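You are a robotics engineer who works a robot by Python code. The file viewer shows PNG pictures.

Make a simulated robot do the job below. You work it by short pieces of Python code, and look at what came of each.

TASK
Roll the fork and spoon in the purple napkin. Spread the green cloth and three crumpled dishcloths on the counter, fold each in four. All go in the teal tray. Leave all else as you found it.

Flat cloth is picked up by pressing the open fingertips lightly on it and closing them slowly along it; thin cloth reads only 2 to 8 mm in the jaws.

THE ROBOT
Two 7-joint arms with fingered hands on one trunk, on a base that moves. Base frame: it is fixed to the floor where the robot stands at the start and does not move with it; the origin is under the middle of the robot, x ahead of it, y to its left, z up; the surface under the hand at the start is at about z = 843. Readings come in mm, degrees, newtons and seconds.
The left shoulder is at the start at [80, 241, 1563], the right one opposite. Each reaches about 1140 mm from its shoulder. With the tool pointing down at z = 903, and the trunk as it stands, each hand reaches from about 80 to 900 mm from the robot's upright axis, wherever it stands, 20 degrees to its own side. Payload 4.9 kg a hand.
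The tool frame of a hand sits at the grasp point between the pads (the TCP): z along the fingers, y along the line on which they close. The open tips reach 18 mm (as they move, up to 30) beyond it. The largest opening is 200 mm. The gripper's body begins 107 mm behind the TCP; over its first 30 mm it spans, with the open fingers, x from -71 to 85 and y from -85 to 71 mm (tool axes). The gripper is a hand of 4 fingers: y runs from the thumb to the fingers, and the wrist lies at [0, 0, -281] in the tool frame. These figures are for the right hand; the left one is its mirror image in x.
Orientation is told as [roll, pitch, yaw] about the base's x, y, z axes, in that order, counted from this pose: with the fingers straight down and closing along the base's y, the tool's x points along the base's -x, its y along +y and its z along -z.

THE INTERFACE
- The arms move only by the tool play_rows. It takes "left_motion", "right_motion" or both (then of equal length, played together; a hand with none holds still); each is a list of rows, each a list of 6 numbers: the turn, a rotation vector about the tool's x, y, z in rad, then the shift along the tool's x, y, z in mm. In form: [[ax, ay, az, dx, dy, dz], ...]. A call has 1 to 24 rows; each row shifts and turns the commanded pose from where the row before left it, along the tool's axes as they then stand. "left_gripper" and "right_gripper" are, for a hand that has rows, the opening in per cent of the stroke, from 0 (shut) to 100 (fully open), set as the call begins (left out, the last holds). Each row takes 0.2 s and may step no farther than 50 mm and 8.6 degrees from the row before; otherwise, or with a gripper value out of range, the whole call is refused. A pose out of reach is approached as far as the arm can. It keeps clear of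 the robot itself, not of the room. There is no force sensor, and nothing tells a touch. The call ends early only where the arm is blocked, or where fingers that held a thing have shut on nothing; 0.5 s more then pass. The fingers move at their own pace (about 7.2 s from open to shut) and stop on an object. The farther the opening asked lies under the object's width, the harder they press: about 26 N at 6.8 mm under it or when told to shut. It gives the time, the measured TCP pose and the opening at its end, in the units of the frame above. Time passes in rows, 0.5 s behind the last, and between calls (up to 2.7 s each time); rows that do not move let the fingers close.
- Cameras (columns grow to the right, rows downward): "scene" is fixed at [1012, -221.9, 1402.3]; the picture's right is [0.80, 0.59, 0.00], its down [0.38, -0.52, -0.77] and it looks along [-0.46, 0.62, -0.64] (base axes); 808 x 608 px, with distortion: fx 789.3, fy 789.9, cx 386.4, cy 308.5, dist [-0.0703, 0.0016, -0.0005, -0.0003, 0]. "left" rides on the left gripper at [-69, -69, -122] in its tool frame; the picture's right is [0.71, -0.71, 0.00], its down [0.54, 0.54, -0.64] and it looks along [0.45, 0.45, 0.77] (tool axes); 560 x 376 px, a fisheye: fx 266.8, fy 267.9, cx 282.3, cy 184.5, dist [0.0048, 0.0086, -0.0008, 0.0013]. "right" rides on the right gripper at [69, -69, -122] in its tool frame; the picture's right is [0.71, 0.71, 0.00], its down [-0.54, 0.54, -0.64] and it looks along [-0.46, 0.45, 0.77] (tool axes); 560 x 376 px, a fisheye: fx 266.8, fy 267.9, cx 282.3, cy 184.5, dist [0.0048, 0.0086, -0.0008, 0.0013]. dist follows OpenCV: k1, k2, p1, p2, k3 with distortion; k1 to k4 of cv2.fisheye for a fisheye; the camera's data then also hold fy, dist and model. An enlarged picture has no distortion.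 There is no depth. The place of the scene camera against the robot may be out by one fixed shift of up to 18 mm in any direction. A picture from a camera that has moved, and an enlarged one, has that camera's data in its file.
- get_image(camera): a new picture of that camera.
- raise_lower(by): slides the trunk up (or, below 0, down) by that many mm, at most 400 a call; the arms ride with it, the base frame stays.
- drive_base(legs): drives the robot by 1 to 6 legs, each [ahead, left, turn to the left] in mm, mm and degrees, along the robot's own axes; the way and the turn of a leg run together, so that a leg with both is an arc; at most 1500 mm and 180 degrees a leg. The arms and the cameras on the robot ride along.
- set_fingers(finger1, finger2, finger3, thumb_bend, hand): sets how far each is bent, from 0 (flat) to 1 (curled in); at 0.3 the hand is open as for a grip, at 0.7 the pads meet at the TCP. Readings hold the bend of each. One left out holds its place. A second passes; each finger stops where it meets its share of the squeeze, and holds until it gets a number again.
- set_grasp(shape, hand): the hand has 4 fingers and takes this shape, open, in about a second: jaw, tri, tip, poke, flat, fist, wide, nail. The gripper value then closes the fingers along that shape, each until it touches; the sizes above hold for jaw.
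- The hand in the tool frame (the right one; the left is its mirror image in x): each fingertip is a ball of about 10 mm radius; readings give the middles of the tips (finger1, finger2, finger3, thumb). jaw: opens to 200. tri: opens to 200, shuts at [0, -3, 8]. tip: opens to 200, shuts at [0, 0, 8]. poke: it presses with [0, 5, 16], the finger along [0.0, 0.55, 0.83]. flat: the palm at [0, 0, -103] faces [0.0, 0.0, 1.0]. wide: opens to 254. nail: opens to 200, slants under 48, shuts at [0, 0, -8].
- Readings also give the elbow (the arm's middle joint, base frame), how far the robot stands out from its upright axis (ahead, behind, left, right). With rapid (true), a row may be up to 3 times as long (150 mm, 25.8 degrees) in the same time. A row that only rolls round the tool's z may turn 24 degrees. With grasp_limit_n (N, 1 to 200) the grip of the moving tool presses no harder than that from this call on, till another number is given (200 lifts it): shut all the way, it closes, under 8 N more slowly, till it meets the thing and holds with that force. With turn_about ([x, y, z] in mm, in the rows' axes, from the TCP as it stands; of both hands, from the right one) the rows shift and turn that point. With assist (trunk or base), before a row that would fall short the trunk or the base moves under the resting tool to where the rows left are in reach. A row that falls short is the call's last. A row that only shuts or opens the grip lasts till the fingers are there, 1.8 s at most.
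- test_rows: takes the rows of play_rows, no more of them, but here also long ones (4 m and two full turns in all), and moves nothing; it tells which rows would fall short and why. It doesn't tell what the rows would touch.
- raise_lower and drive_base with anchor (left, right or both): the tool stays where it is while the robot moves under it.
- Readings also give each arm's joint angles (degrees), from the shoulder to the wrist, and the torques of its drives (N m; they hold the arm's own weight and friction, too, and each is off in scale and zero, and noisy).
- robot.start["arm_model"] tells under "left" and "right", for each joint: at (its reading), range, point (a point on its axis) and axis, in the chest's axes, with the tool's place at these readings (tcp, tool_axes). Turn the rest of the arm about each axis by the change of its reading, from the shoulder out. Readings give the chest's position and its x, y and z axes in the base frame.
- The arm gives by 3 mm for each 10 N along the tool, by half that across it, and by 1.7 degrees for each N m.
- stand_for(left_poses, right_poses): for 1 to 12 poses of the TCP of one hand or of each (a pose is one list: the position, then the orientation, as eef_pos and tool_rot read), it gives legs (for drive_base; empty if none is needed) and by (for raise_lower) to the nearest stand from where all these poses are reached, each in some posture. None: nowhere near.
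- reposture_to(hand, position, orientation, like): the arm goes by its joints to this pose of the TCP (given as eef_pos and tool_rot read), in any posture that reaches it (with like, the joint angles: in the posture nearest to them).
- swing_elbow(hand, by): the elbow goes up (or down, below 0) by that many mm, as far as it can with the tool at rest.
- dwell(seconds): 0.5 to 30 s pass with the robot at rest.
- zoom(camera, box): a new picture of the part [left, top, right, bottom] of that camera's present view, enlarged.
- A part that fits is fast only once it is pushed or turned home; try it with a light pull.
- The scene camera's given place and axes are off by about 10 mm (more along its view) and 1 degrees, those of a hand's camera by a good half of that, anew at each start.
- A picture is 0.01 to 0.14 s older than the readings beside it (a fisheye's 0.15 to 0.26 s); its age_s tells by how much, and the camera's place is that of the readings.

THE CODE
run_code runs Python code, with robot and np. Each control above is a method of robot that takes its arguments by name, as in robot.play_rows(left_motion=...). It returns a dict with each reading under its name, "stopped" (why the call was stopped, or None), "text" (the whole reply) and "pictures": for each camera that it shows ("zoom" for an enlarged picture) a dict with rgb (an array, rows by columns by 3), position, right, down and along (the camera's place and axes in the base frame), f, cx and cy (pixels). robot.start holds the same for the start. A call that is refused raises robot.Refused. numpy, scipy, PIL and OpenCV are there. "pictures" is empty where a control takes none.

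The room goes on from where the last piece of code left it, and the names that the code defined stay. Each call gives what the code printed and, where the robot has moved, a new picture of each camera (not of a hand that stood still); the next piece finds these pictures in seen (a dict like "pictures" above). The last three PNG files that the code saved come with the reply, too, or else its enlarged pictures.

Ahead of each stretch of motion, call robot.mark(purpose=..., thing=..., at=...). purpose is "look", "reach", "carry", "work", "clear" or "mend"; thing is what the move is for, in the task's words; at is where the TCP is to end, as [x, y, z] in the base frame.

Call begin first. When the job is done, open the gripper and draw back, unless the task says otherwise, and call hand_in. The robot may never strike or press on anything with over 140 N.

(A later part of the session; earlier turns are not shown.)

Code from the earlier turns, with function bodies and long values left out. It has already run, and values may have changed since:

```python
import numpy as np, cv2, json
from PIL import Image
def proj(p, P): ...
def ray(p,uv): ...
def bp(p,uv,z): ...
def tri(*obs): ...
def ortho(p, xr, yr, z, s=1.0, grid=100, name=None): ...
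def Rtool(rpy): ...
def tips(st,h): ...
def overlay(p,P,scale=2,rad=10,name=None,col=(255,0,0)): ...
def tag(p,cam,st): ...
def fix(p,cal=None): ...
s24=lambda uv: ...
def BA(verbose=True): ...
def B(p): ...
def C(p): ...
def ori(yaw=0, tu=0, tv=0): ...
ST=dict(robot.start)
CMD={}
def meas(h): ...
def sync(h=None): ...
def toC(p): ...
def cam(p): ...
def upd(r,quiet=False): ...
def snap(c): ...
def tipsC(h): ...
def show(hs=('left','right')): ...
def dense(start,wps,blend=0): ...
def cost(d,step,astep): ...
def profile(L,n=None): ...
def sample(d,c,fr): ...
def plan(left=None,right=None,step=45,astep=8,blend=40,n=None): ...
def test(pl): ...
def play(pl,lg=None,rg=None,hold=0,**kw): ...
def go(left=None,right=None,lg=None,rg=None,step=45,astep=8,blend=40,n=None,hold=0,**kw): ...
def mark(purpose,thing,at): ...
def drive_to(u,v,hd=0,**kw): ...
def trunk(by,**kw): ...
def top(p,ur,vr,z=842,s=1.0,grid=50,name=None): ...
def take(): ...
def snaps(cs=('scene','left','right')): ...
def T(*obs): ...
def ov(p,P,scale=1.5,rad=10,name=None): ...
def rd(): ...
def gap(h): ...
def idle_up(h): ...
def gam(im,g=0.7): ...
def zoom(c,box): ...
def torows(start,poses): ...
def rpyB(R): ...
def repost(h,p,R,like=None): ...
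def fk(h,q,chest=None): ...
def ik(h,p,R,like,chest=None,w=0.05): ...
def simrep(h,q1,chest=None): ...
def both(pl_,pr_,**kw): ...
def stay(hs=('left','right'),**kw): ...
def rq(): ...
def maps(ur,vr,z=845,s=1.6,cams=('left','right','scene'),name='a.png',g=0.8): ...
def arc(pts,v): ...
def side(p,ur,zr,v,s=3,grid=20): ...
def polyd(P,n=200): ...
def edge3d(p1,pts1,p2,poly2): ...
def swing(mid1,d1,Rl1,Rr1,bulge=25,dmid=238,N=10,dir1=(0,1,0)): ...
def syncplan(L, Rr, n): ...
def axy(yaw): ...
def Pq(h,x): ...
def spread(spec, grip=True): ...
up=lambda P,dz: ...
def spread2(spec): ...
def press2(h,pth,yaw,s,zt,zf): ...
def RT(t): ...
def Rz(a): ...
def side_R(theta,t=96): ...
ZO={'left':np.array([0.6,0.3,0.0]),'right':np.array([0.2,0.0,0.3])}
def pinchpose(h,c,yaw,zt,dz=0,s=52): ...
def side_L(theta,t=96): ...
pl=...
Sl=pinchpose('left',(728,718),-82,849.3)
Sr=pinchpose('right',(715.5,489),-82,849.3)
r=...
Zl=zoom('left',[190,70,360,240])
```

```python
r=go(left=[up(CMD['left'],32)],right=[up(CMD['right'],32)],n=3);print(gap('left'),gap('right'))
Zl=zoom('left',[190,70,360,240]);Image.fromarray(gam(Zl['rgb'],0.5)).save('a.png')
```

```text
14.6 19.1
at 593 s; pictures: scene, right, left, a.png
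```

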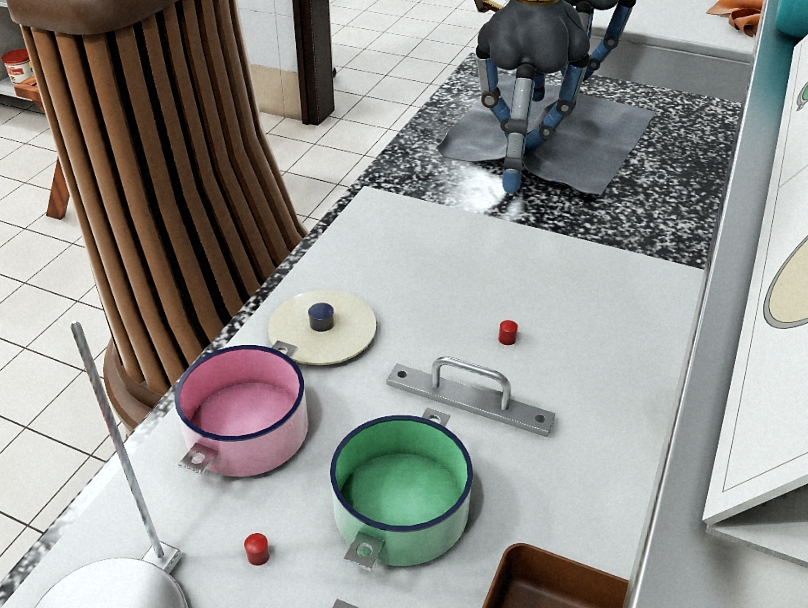

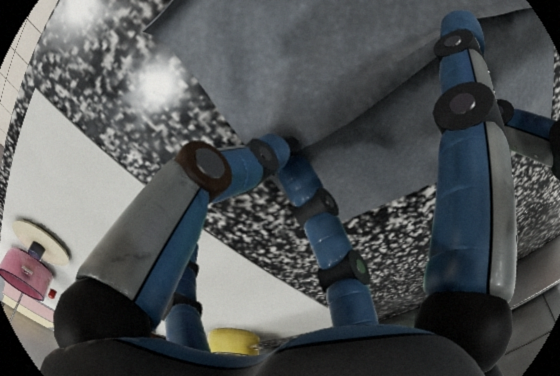

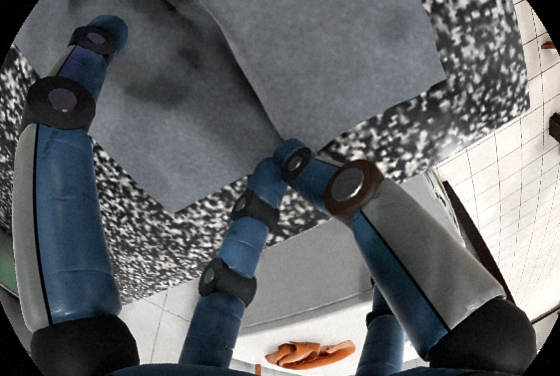

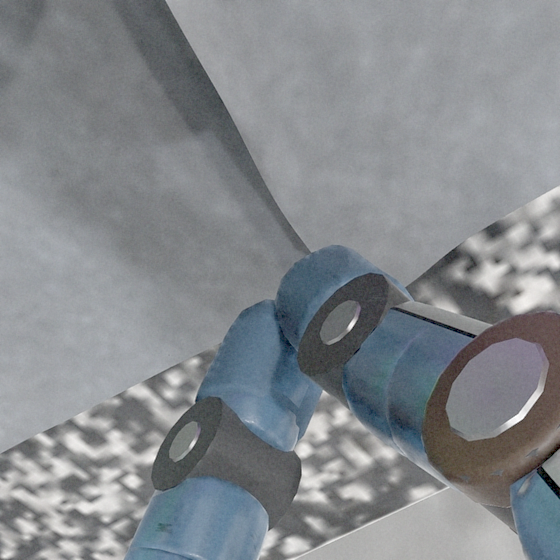

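```python
mark('mend','grey dishcloth, left end of the midline',Sl[0])
r=stay(['left'],lg=19)
P=maps((560,900),(420,800),z=843,s=1.3,name='b.png')
Zl=zoom('left',[190,70,360,240]);Image.fromarray(gam(Zl['rgb'],0.5)).save('a.png')
```

```text
at 594 s; pictures: scene, left, b.png, a.png
```

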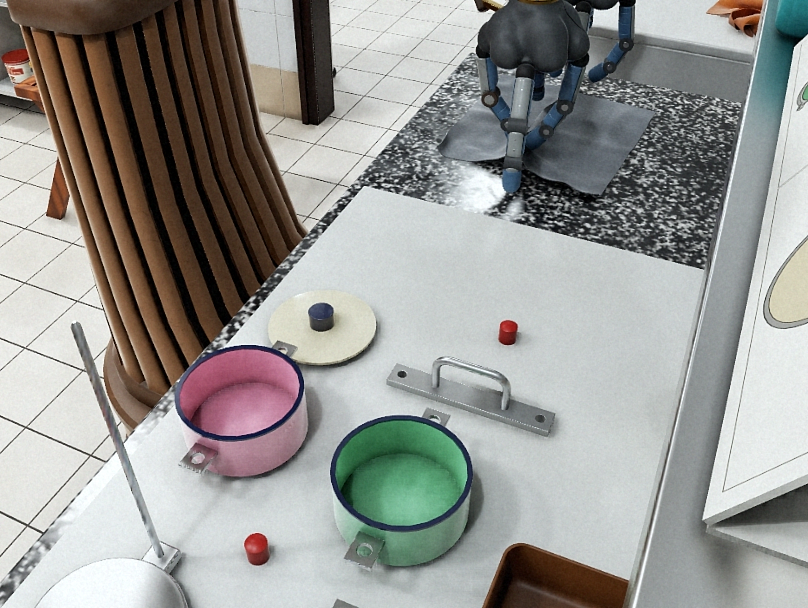

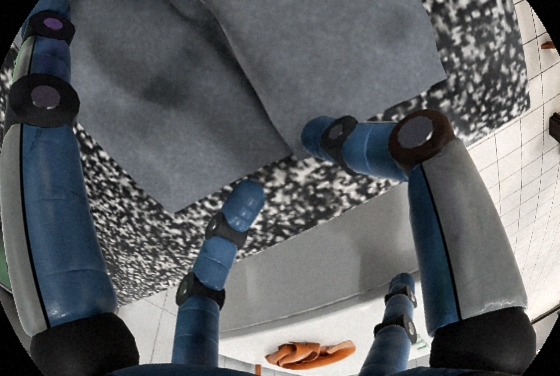

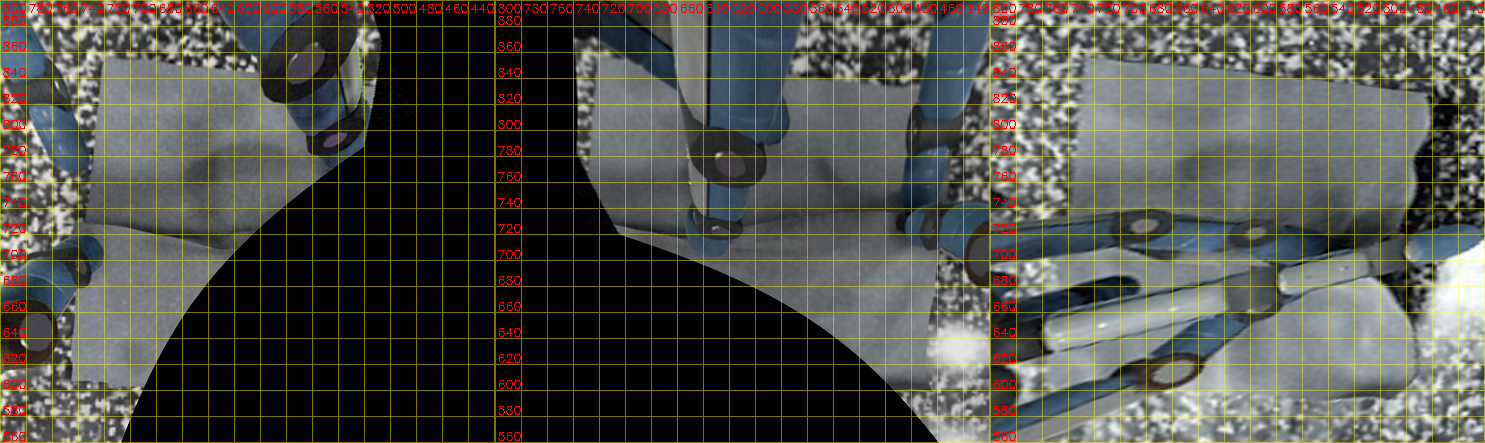

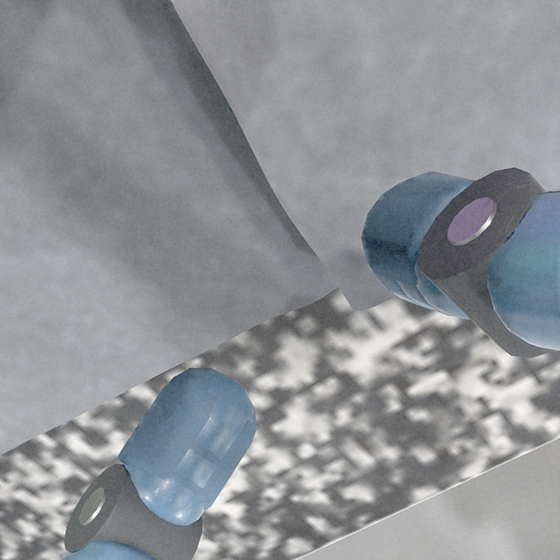

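```python
show()
```

```text
left tcp [727.7 718.3 889. ] err [-2.2 -0.4 -0.7] 0.1 w 36.5 tip q [15.8, 1.3, -23.1, 84.8, 0.5, -85.5, 15.4] elbow [ 317.  771. 1242.]
right tcp [715.7 488.5 890. ] err [ 0.9 -1.3  0.4] 0.5 w 0.0 tip q [39.1, 33.8, -104.0, 81.5, 32.5, -74.3, 49.7] elbow [ 476.  171. 1311.]
t 594.4 base [186. 534.] -0.5 chest z 1688.1
at 594 s; pictures: none, as the robot has not moved
```

```python
P=maps((560,900),(440,790),z=843,s=1.6)
Image.fromarray(np.hstack([gam(P['left']['rgb'],0.8),gam(P['right']['rgb'],0.8)])).save('b.png')
Image.fromarray(P['scene']['rgb']).save('c.png')
print(tipsC('left').round(1));print(tipsC('right').round(1))
```

```text
[[748.6 574.1 902.4]
 [755.4 721.9 881.3]
 [708.1 861.8 901.7]
 [699.3 715.3 881.2]]
[[698.  611.  885.9]
 [725.8 490.2 881.2]
 [732.7 374.4 884.3]
 [707.  487.  880.8]]
at 594 s; pictures: a.png, b.png, c.png
```

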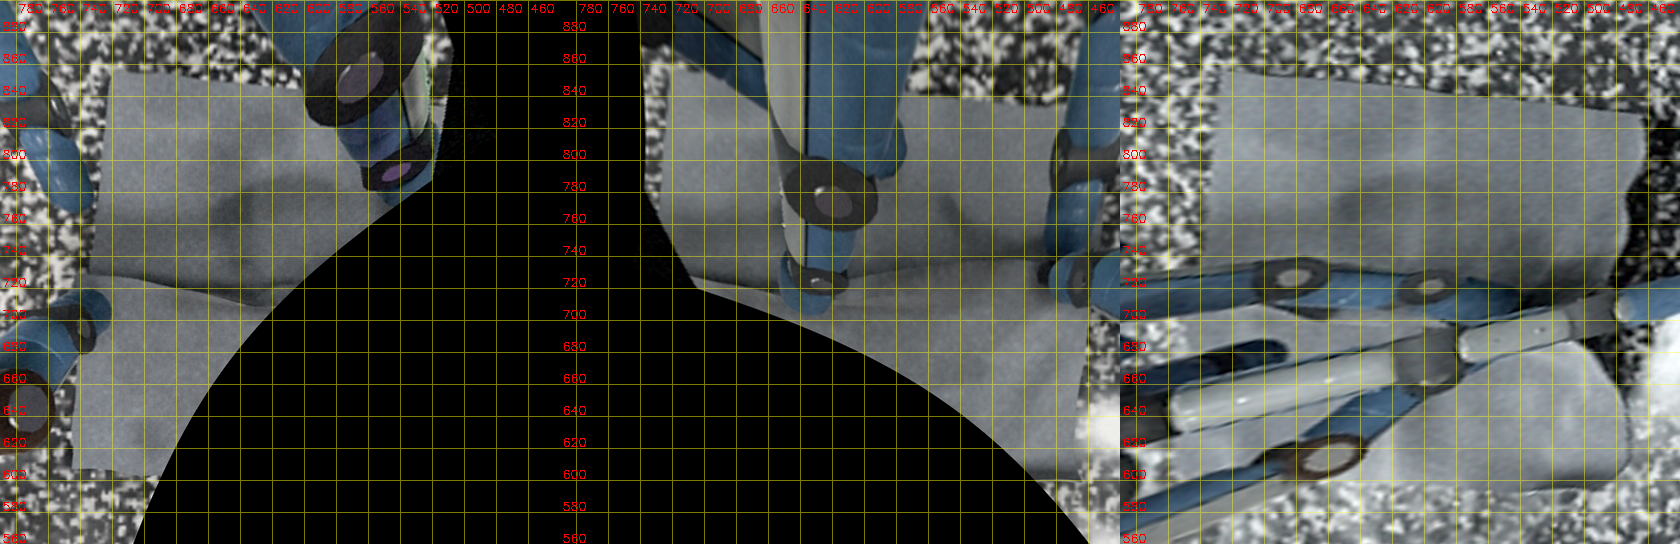

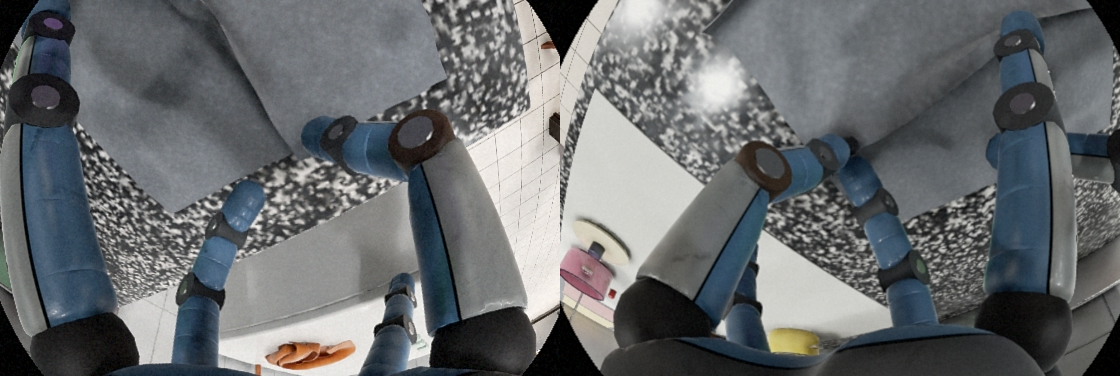

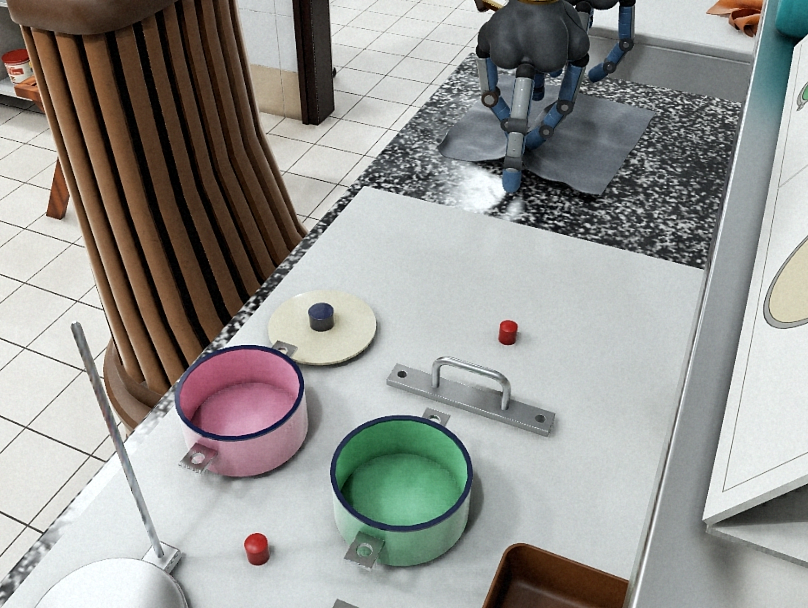

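```python
pp=pinchpose('left',(731,712),-82,849.3,s=57)
mark('mend','grey dishcloth',pp[0])
go(left=[pp],step=12,hold=1)
print(tipsC('left').round(1))
P=snaps(('left','right'))
Image.fromarray(np.hstack([gam(P['left']['rgb'],0.8),gam(P['right']['rgb'],0.8)])).save('b.png')
stay(('left',),lg=0,grasp_limit_n=12)
show();print(gap('left'),gap('right'));print(tipsC('left').round(1))
z=zoom('left',(200,60,380,220));Image.fromarray(gam(z['rgb'],0.7)).save('a.png')
```

```text
[[751.7 568.1 872.5]
 [758.  716.  852. ]
 [711.2 855.8 871.7]
 [703.7 708.1 852.4]]
left tcp [730.8 712.1 859. ] err [-2.1 -0.6  1.3] 0.1 w 3.8 tip q [14.8, 2.9, -23.6, 78.8, 1.2, -81.1, 16.7] elbow [ 329.  773. 1243.]
right tcp [715.5 488.3 889.9] err [ 0.7 -1.5  0.3] 0.5 w 0.0 tip q [39.0, 33.8, -103.9, 81.5, 32.5, -74.3, 49.6] elbow [ 476.  171. 1311.]
t 598.0 base [186. 534.] -0.5 chest z 1688.1
19.7 19.1
[[749.8 578.1 862.7]
 [740.5 713.3 851.5]
 [712.1 844.8 862.6]
 [721.  710.6 852.6]]
at 598 s; pictures: scene, left, b.png, a.png
```

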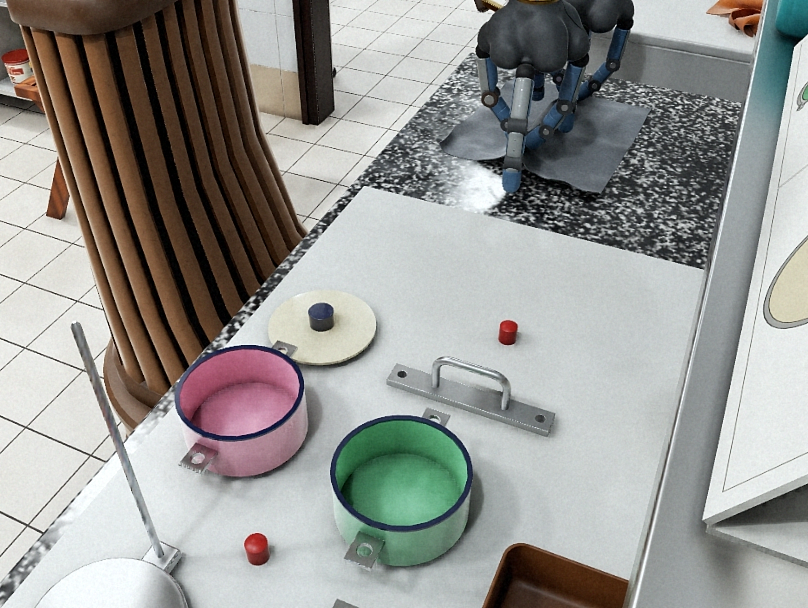

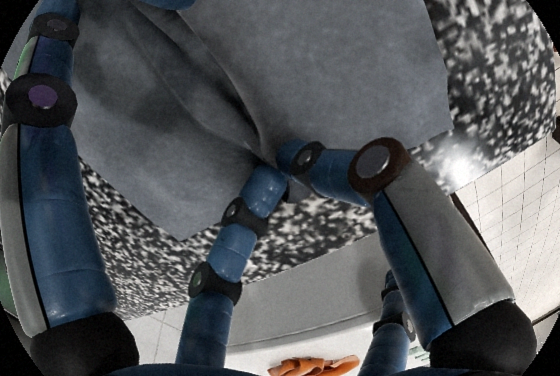

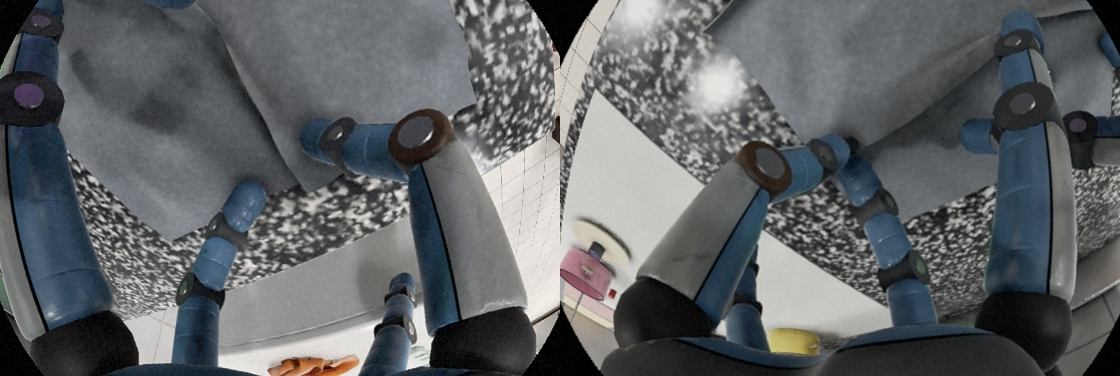

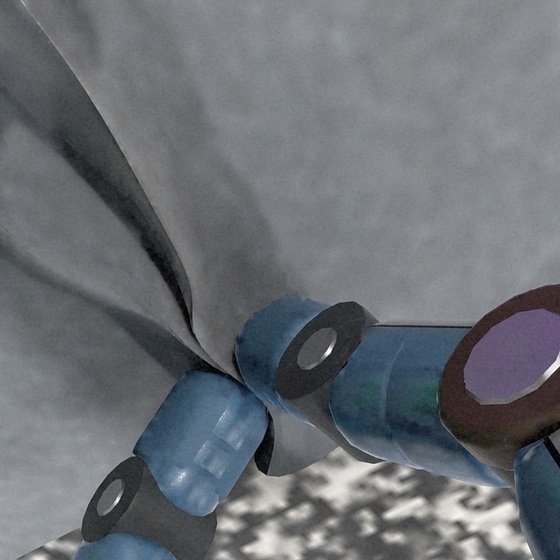

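```python
def pair(u,z,t,vl=714,vr=488,yaw=-78,du=0):
    R=ori(yaw,t,0)
    return (Pq('left',np.array([u+du/2,vl,z])-8*R[:,2]+np.array([0,0,8])),R),(Pq('right',np.array([u-du/2,vr,z])-8*R[:,2]+np.array([0,0,8])),R)
a=pair(722,930,0,713,488,-81,12);b=pair(715,1005,4)
mark('work','grey dishcloth',b[0][0])
pl=plan(left=[a[0],b[0]],right=[a[1],b[1]],step=22)
r=test(pl);print('short' in r['text'])
play(pl,hold=1)
show();print(gap('left'),gap('right'))
P=snaps()
Image.fromarray(np.hstack([gam(P['left']['rgb'],0.8),gam(P['right']['rgb'],0.8)])).save('b.png')
z=zoom('scene',(400,0,700,220));Image.fromarray(gam(z['rgb'],0.8)).save('a.png')
```

```text
every row is in reach
left fingertips at the last pose, as now bent (base frame): [[598.0, 729.0, 1027.0], [551.0, 856.0, 1014.0], [487.0, 974.0, 1023.0], [534.0, 848.0, 1013.0]]
right fingertips at the last pose, as now bent (base frame): [[540.0, 743.0, 1016.0], [602.0, 635.0, 1014.0], [641.0, 526.0, 1018.0], [585.0, 627.0, 1012.0]]
False
left tcp [ 714.1  714.6 1021.5] err [-2.4 -0.1  0.1] 0.3 w 3.5 tip q [15.1, -3.1, -21.9, 107.4, -1.7, -100.6, 18.5] elbow [ 285.  762. 1240.]
right tcp [ 714.8  487.4 1022.3] err [ 0.9 -1.4  1. ] 0.4 w 0.0 tip q [44.1, 40.1, -105.1, 101.9, 34.7, -87.9, 52.5] elbow [ 493.  125. 1339.]
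t 600.2 base [186. 534.] -0.5 chest z 1688.3
19.7 19.1
at 601 s; pictures: scene, right, left, b.png, a.png
```

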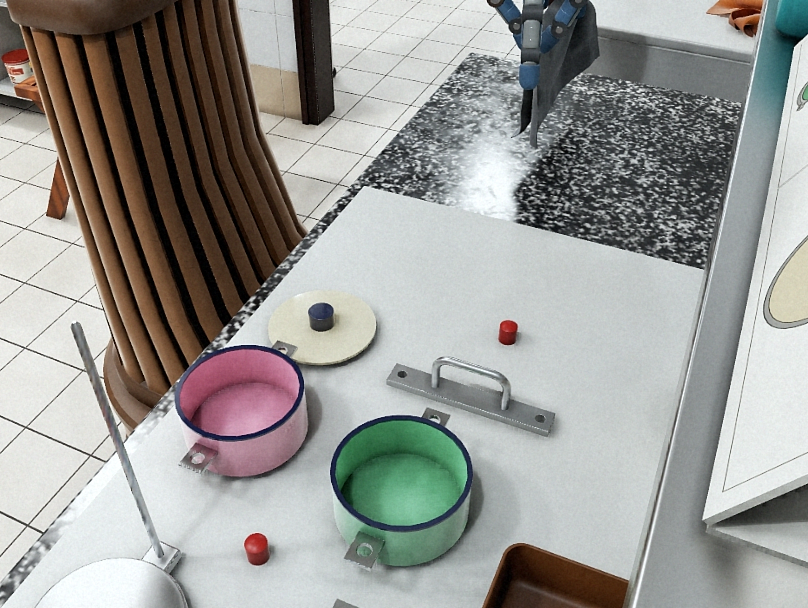

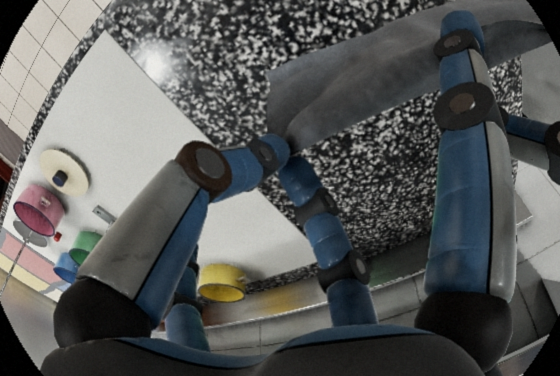

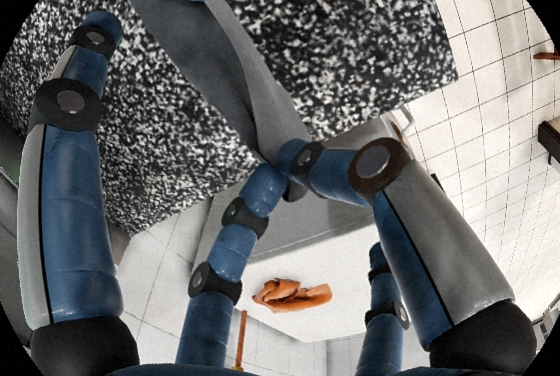

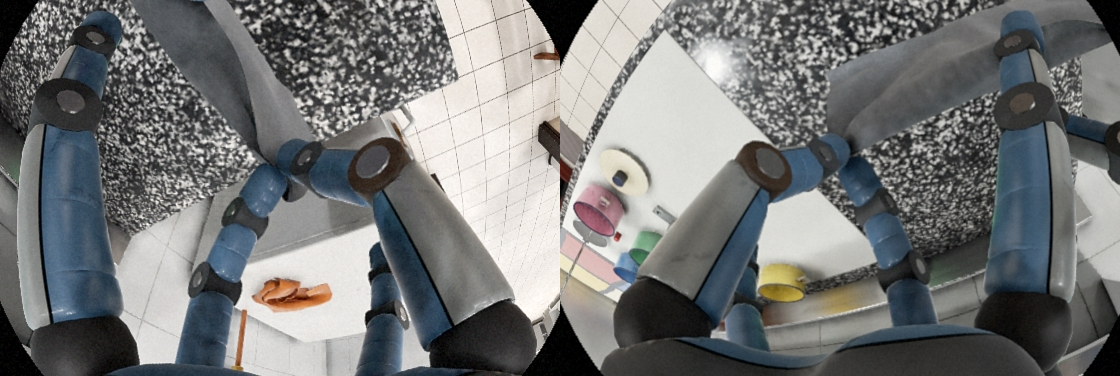

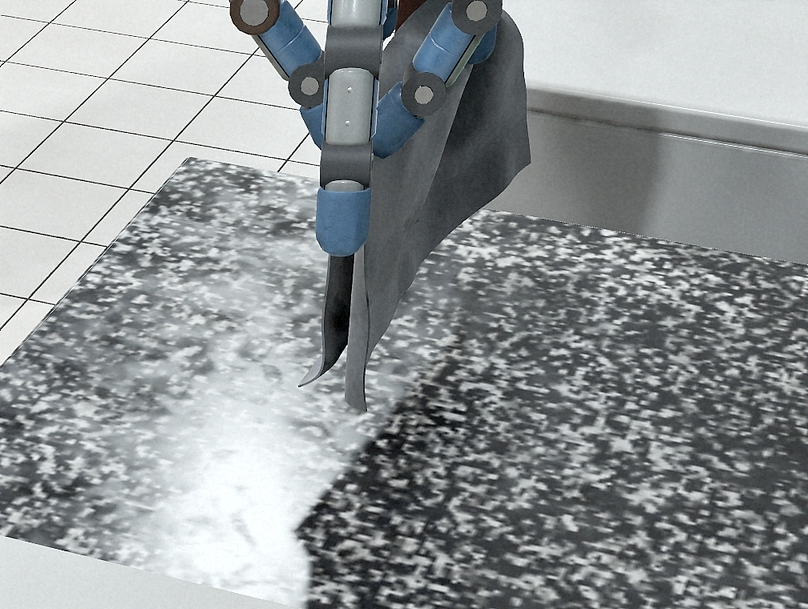

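```python
def pair(u,z,t,vl=714,vr=488,yaw=-78,du=0):
    R=ori(yaw,t,0)
    return (Pq('left',(u+du/2,vl,z)),R),(Pq('right',(u-du/2,vr,z)),R)
W=[pair(600,1015,12),pair(506,1000,16),pair(504,948,14),pair(560,917,10),pair(640,882,3),pair(690,871,0)]
pl=plan(left=[w[0] for w in W],right=[w[1] for w in W],step=24,blend=25)
r=test(pl);print(len(pl['left']),'short' in r['text'])
```

```text
every row is in reach
left fingertips at the last pose, as now bent (base frame): [[569.0, 736.0, 866.0], [527.0, 850.0, 864.0], [471.0, 952.0, 864.0], [510.0, 842.0, 864.0]]
right fingertips at the last pose, as now bent (base frame): [[516.0, 737.0, 868.0], [578.0, 629.0, 863.0], [617.0, 520.0, 866.0], [560.0, 621.0, 863.0]]
21 False
at 601 s; pictures: scene
```

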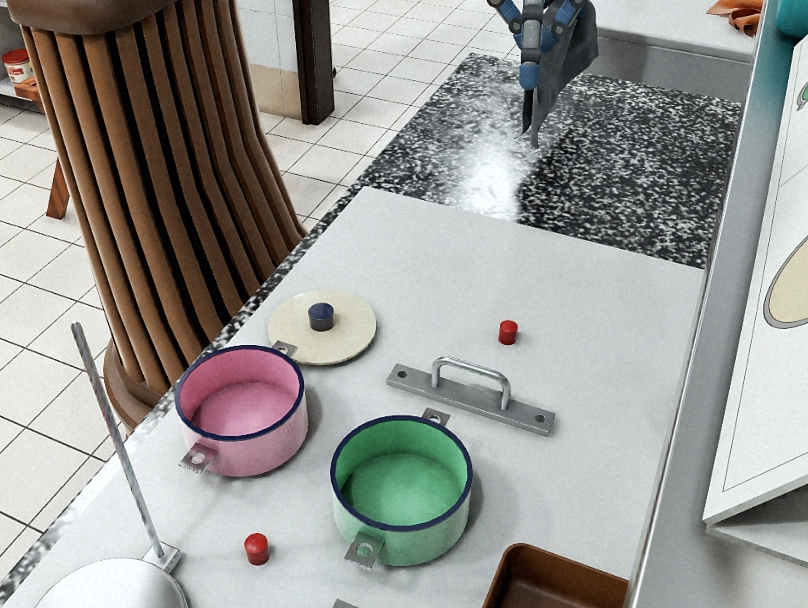

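```python
mark('work','grey dishcloth',W[-1][0][0])
play(pl,hold=1)
show();print(gap('left'),gap('right'))
P=maps((500,780),(440,790),z=845,s=1.6)
Image.fromarray(np.hstack([gam(P['left']['rgb'],0.8),gam(P['right']['rgb'],0.8)])).save('b.png')
z=zoom('scene',(400,30,640,210));Image.fromarray(gam(z['rgb'],0.8)).save('c.png')
```

```text
left tcp [689.8 713.8 871.5] err [-2.2 -0.9  0.1] 0.3 w 3.5 tip q [9.1, -3.3, -16.1, 87.1, -1.1, -83.5, 19.1] elbow [ 282.  765. 1239.]
right tcp [690.3 486.7 871.8] err [ 0.8 -2.1  0.5] 0.5 w 0.0 tip q [39.6, 34.5, -108.1, 81.1, 34.1, -72.6, 47.9] elbow [ 476.  167. 1311.]
t 606.2 base [186. 534.] -0.5 chest z 1687.2
19.7 19.1
at 606 s; pictures: scene, right, left, a.png, b.png, c.png
```

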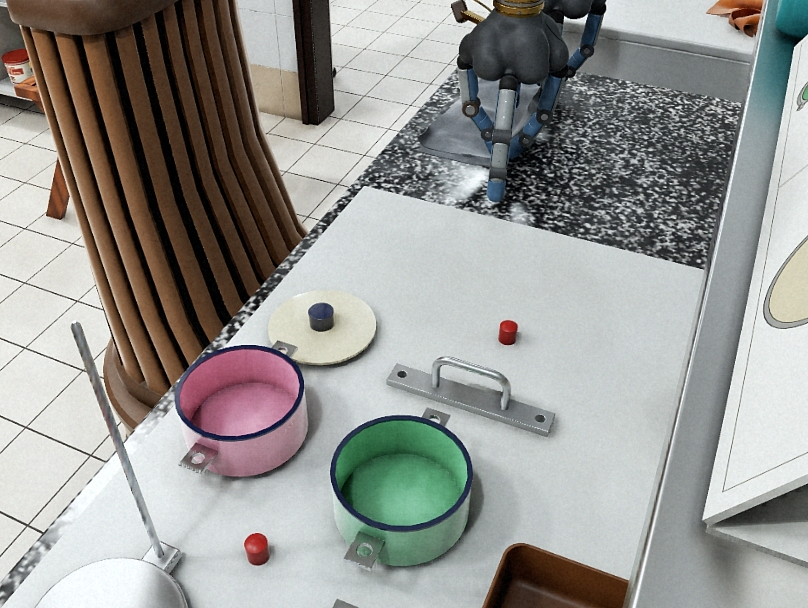

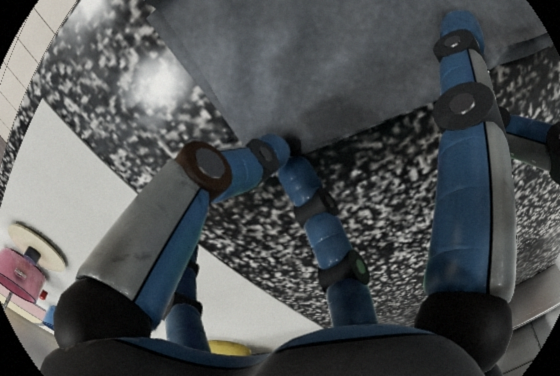

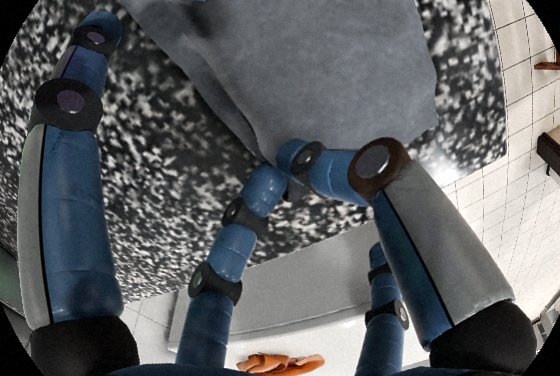

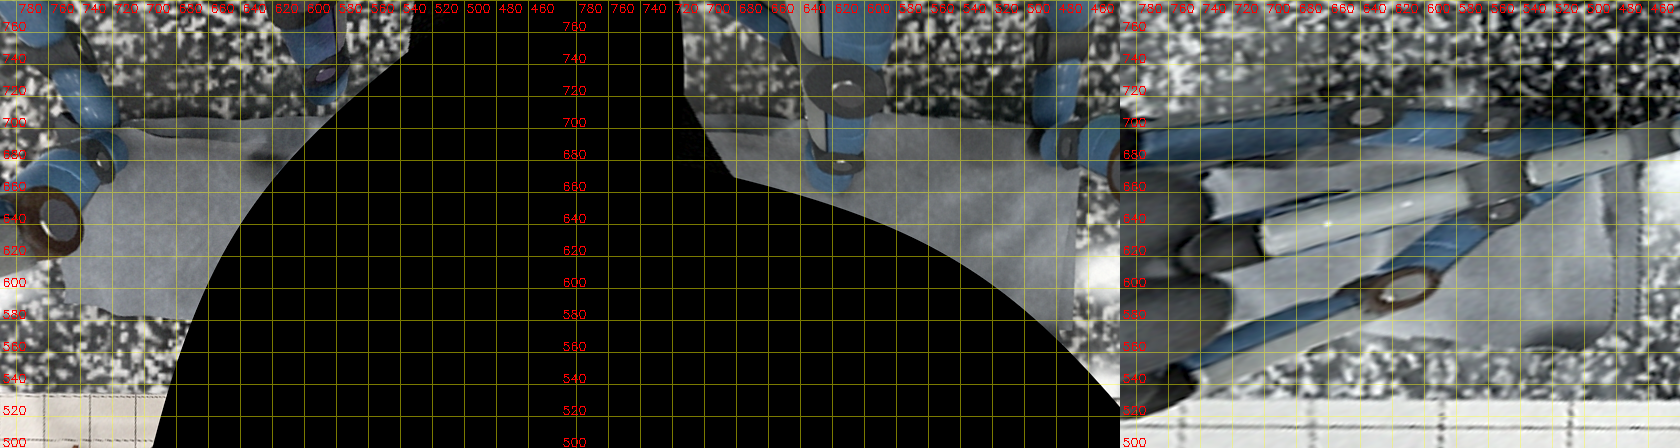

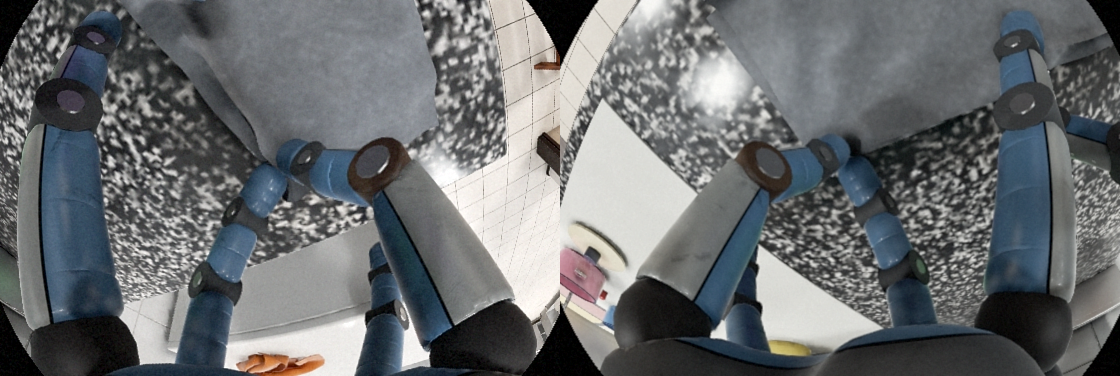

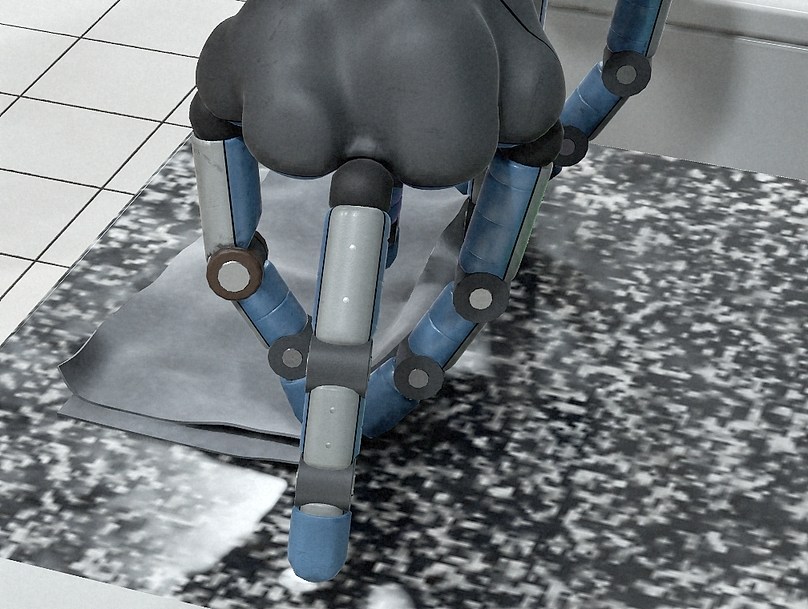

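```python
print([ (j['range']) for j in robot.start['arm_model']['left']['joints']] if 'joints' in robot.start['arm_model']['left'] else robot.start['arm_model']['left'].keys())
a=pair(702,873,0);b=pair(712,905,0)
mark('clear','grey dishcloth',b[0][0])
go(left=[a[0]],right=[a[1]],lg=14,rg=14,step=5,hold=0)
go(left=[b[0],(Pq('left',(690,700,985)),ori(-70))],right=[b[1],(Pq('right',(690,440,985)),ori(-78))],step=30,blend=15,lg=21)
show()
P=maps((520,780),(440,790),z=845,s=1.6)
Image.fromarray(np.hstack([gam(P['left']['rgb'],0.8),gam(P['right']['rgb'],0.8)])).save('b.png')
z=zoom('scene',(400,30,640,210));Image.fromarray(gam(z['rgb'],0.8)).save('c.png')
```

```text
dict_keys(['at', 'range', 'point', 'axis', 'slides', 'tcp', 'tool_axes'])
left tcp [689.5 699.8 984.9] err [-2.5 -0.9 -0.5] 0.2 w 42.5 tip q [8.4, -3.8, -17.2, 103.4, -1.3, -99.7, 28.6] elbow [ 278.  763. 1238.]
right tcp [690.7 438.2 985.5] err [ 1.2 -2.6  0.2] 0.5 w 28.2 tip q [51.2, 42.0, -112.0, 100.8, 38.4, -83.9, 49.9] elbow [ 475.   91. 1345.]
t 609.2 base [186. 534.] -0.5 chest z 1687.1
at 609 s; pictures: scene, right, left, a.png, b.png, c.png
```

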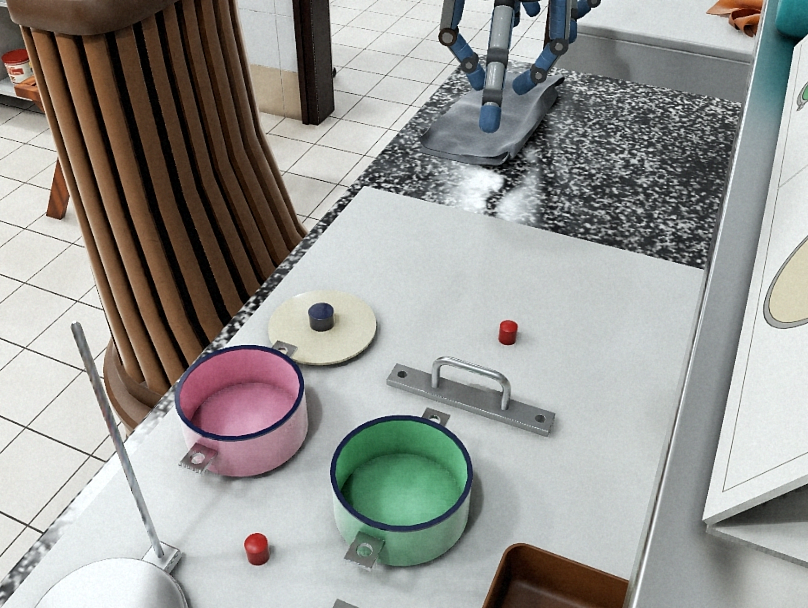

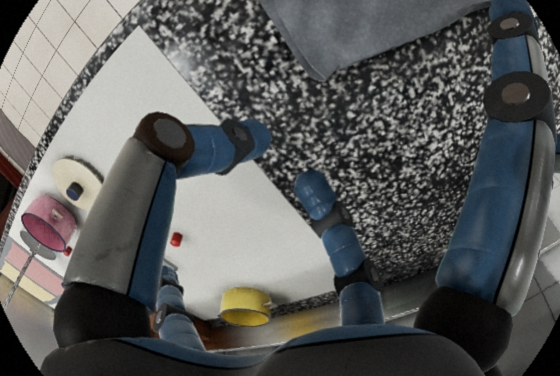

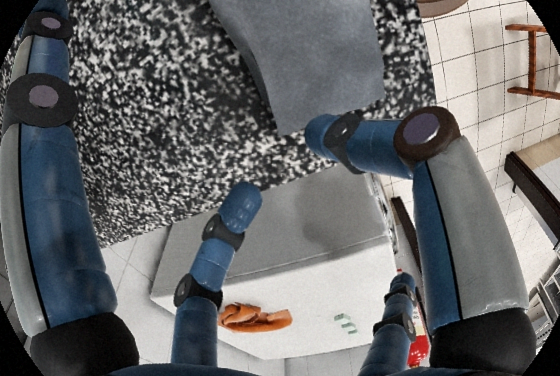

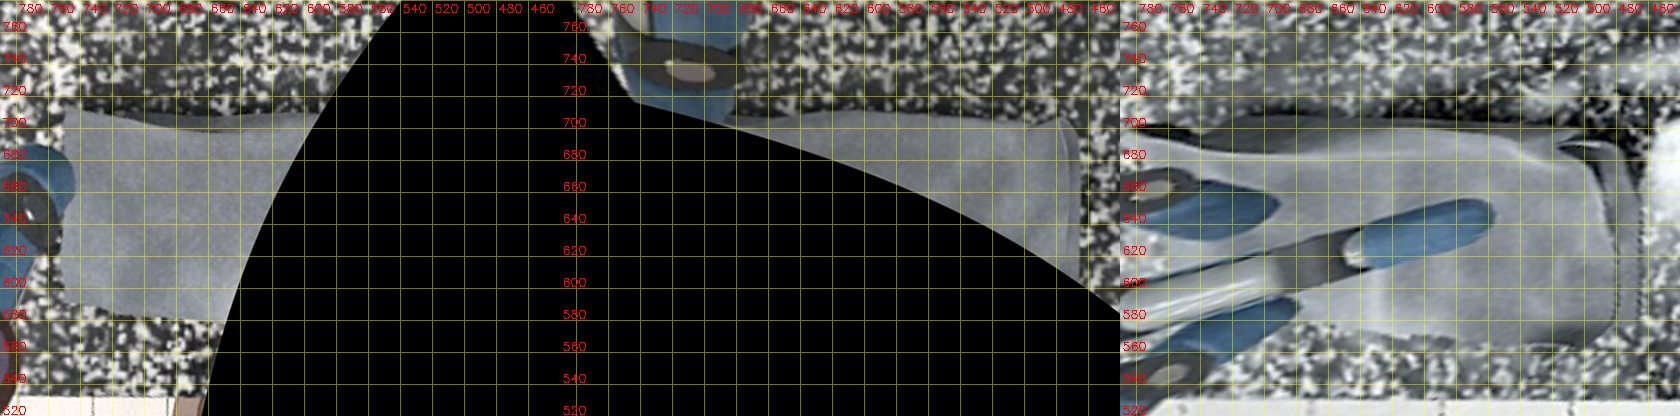

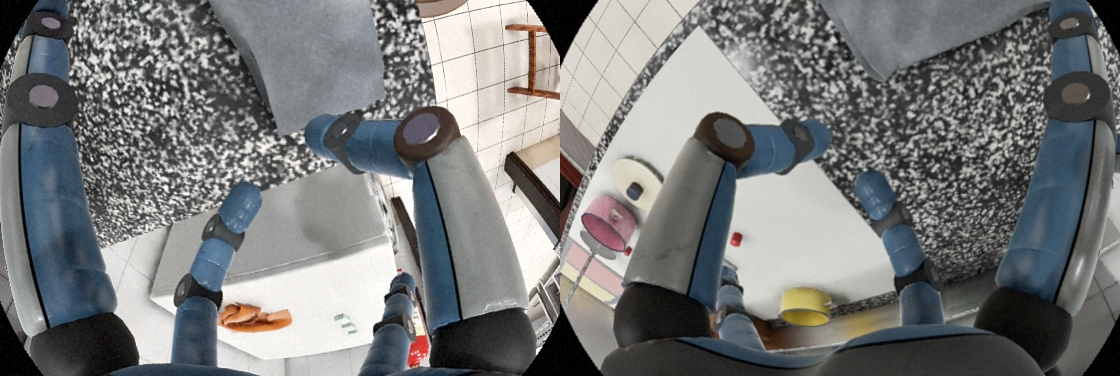

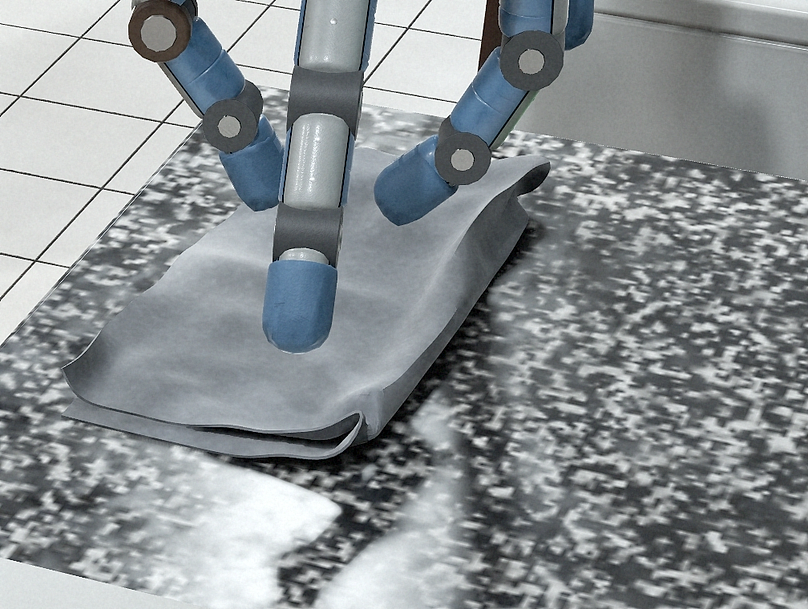

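```python
print(robot.start['arm_model']['left']['range'])
pp=pinchpose('left',(641,610),-3.5,850,s=62)
mark('reach','grey dishcloth',pp[0])
pl=plan(left=[(pp[0]+[10,25,90],ori(-20)),up(pp,32)],right=[(Pq('right',(560,250,1070)),ori(-78,18))],step=35)
r=test(pl)
if 'short' not in r['text']:
    play(pl,lg=21)
    show()
    P=maps((520,780),(440,790),z=845,s=1.6,cams=('left','scene'))
    z=zoom('scene',(400,30,640,210));Image.fromarray(gam(z['rgb'],0.8)).save('c.png')
    print(tipsC('left').round(1))
```

```text
[[-107.0, 107.0], [-66.0, 124.0], [-147.0, 147.0], [2.0, 147.0], [-164.0, 164.0], [-115.0, 115.0], [-172.0, 172.0]]
every row is in reach
left fingertips at the last pose, as now bent (base frame): [[637.0, 757.0, 902.0], [489.0, 765.0, 882.0], [349.0, 712.0, 903.0], [498.0, 704.0, 882.0]]
right fingertips at the last pose, as now bent (base frame): [[431.0, 496.0, 1074.0], [518.0, 374.0, 1071.0], [551.0, 230.0, 1093.0], [476.0, 355.0, 1056.0]]
left tcp [640.9 609.7 889.7] err [-2.1 -1.  -0.7] 0.1 w 42.5 tip q [7.2, -6.6, -26.9, 92.2, -2.8, -86.1, 106.4] elbow [ 254.  754. 1239.]
right tcp [ 562.3  247.9 1071.2] err [ 2.8 -2.9  0.9] 0.6 w 28.2 tip q [90.0, 64.9, -145.1, 134.8, 14.7, -69.8, 57.6] elbow [ 287.  -99. 1467.]
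t 612.6 base [186. 534.] -0.5 chest z 1687.4
[[785.9 601.2 901.4]
 [642.5 640.  881.3]
 [496.  618.7 902.9]
 [638.5 579.2 881.9]]
at 613 s; pictures: scene, right, left, a.png, c.png
```

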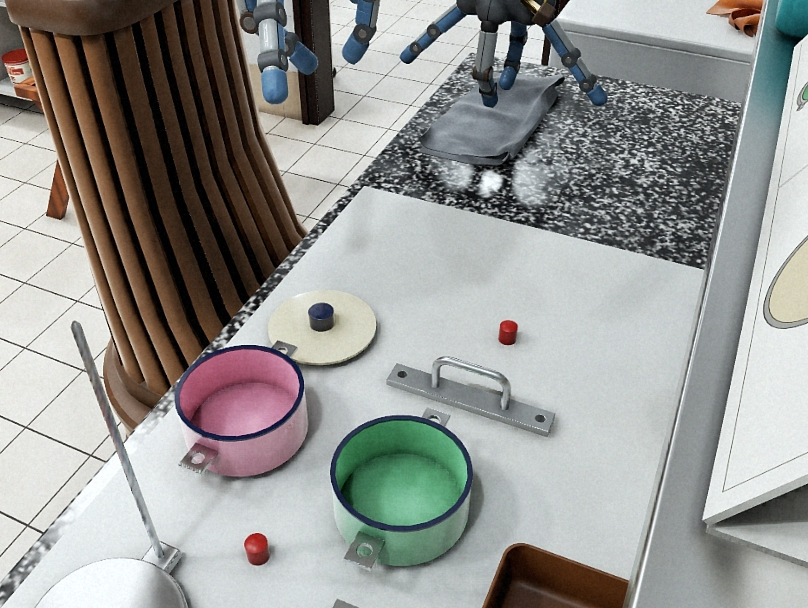

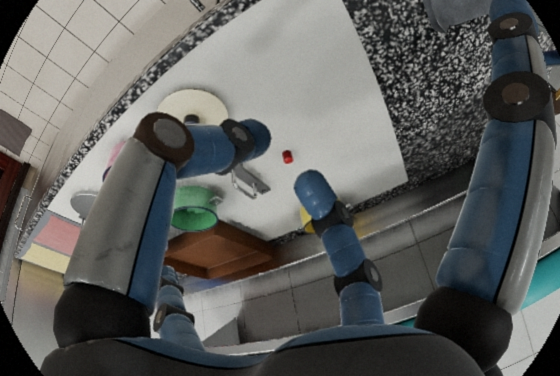

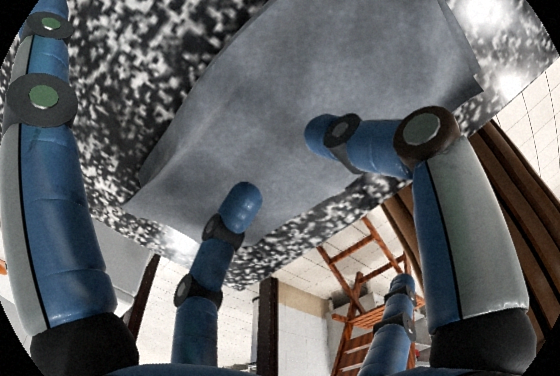

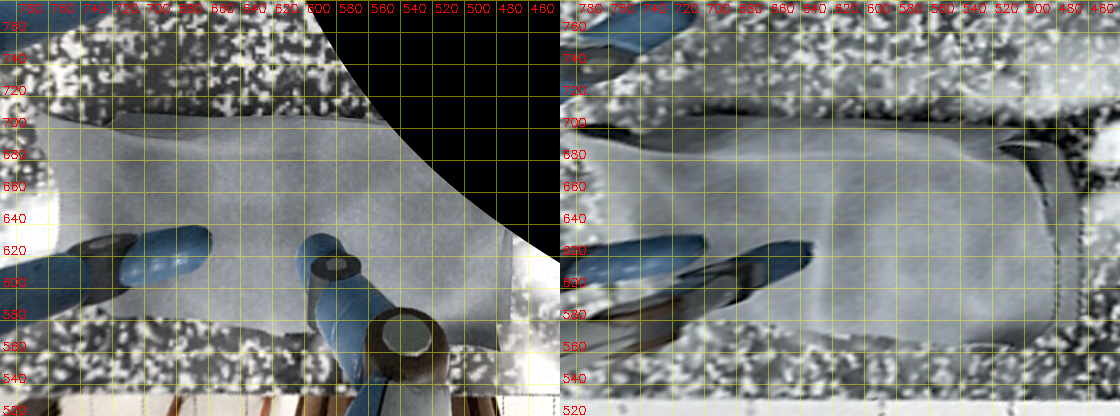

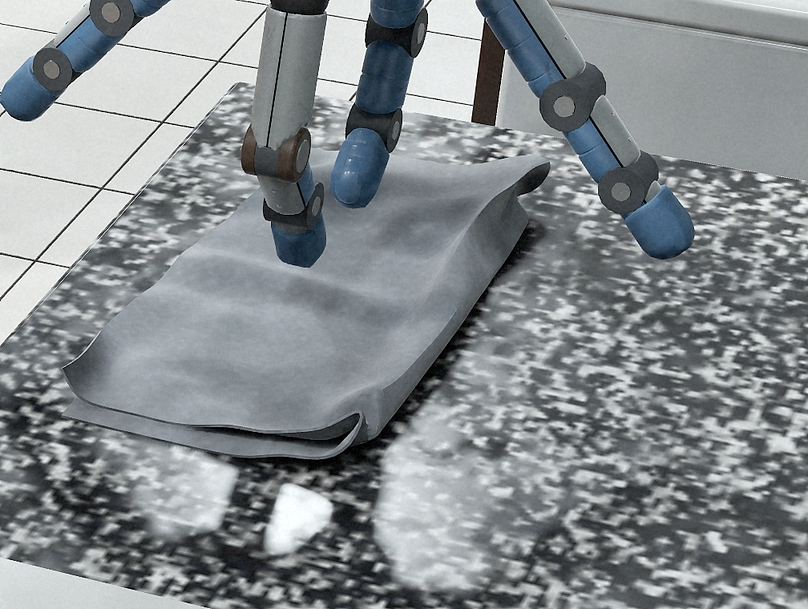

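```python
pp=pinchpose('left',(642,611),-3.5,850,s=62)
mark('reach','grey dishcloth',pp[0])
go(left=[pp],step=12,hold=1)
print(tipsC('left').round(1))
stay(('left',),lg=0,grasp_limit_n=12)
print(gap('left'));print(tipsC('left').round(1))
z=zoom('scene',(400,30,640,210));Image.fromarray(gam(z['rgb'],0.8)).save('c.png')
z=zoom('left',(180,60,380,230));Image.fromarray(gam(z['rgb'],0.7)).save('a.png')
```

```text
[[787.5 602.3 871.7]
 [644.5 640.7 851.3]
 [497.6 619.8 872.6]
 [640.7 580.4 851.8]]
19.5
[[777.1 602.6 865.8]
 [644.  622.7 851.9]
 [509.4 619.1 865. ]
 [643.3 603.2 852.3]]
at 616 s; pictures: scene, left, c.png, a.png
```

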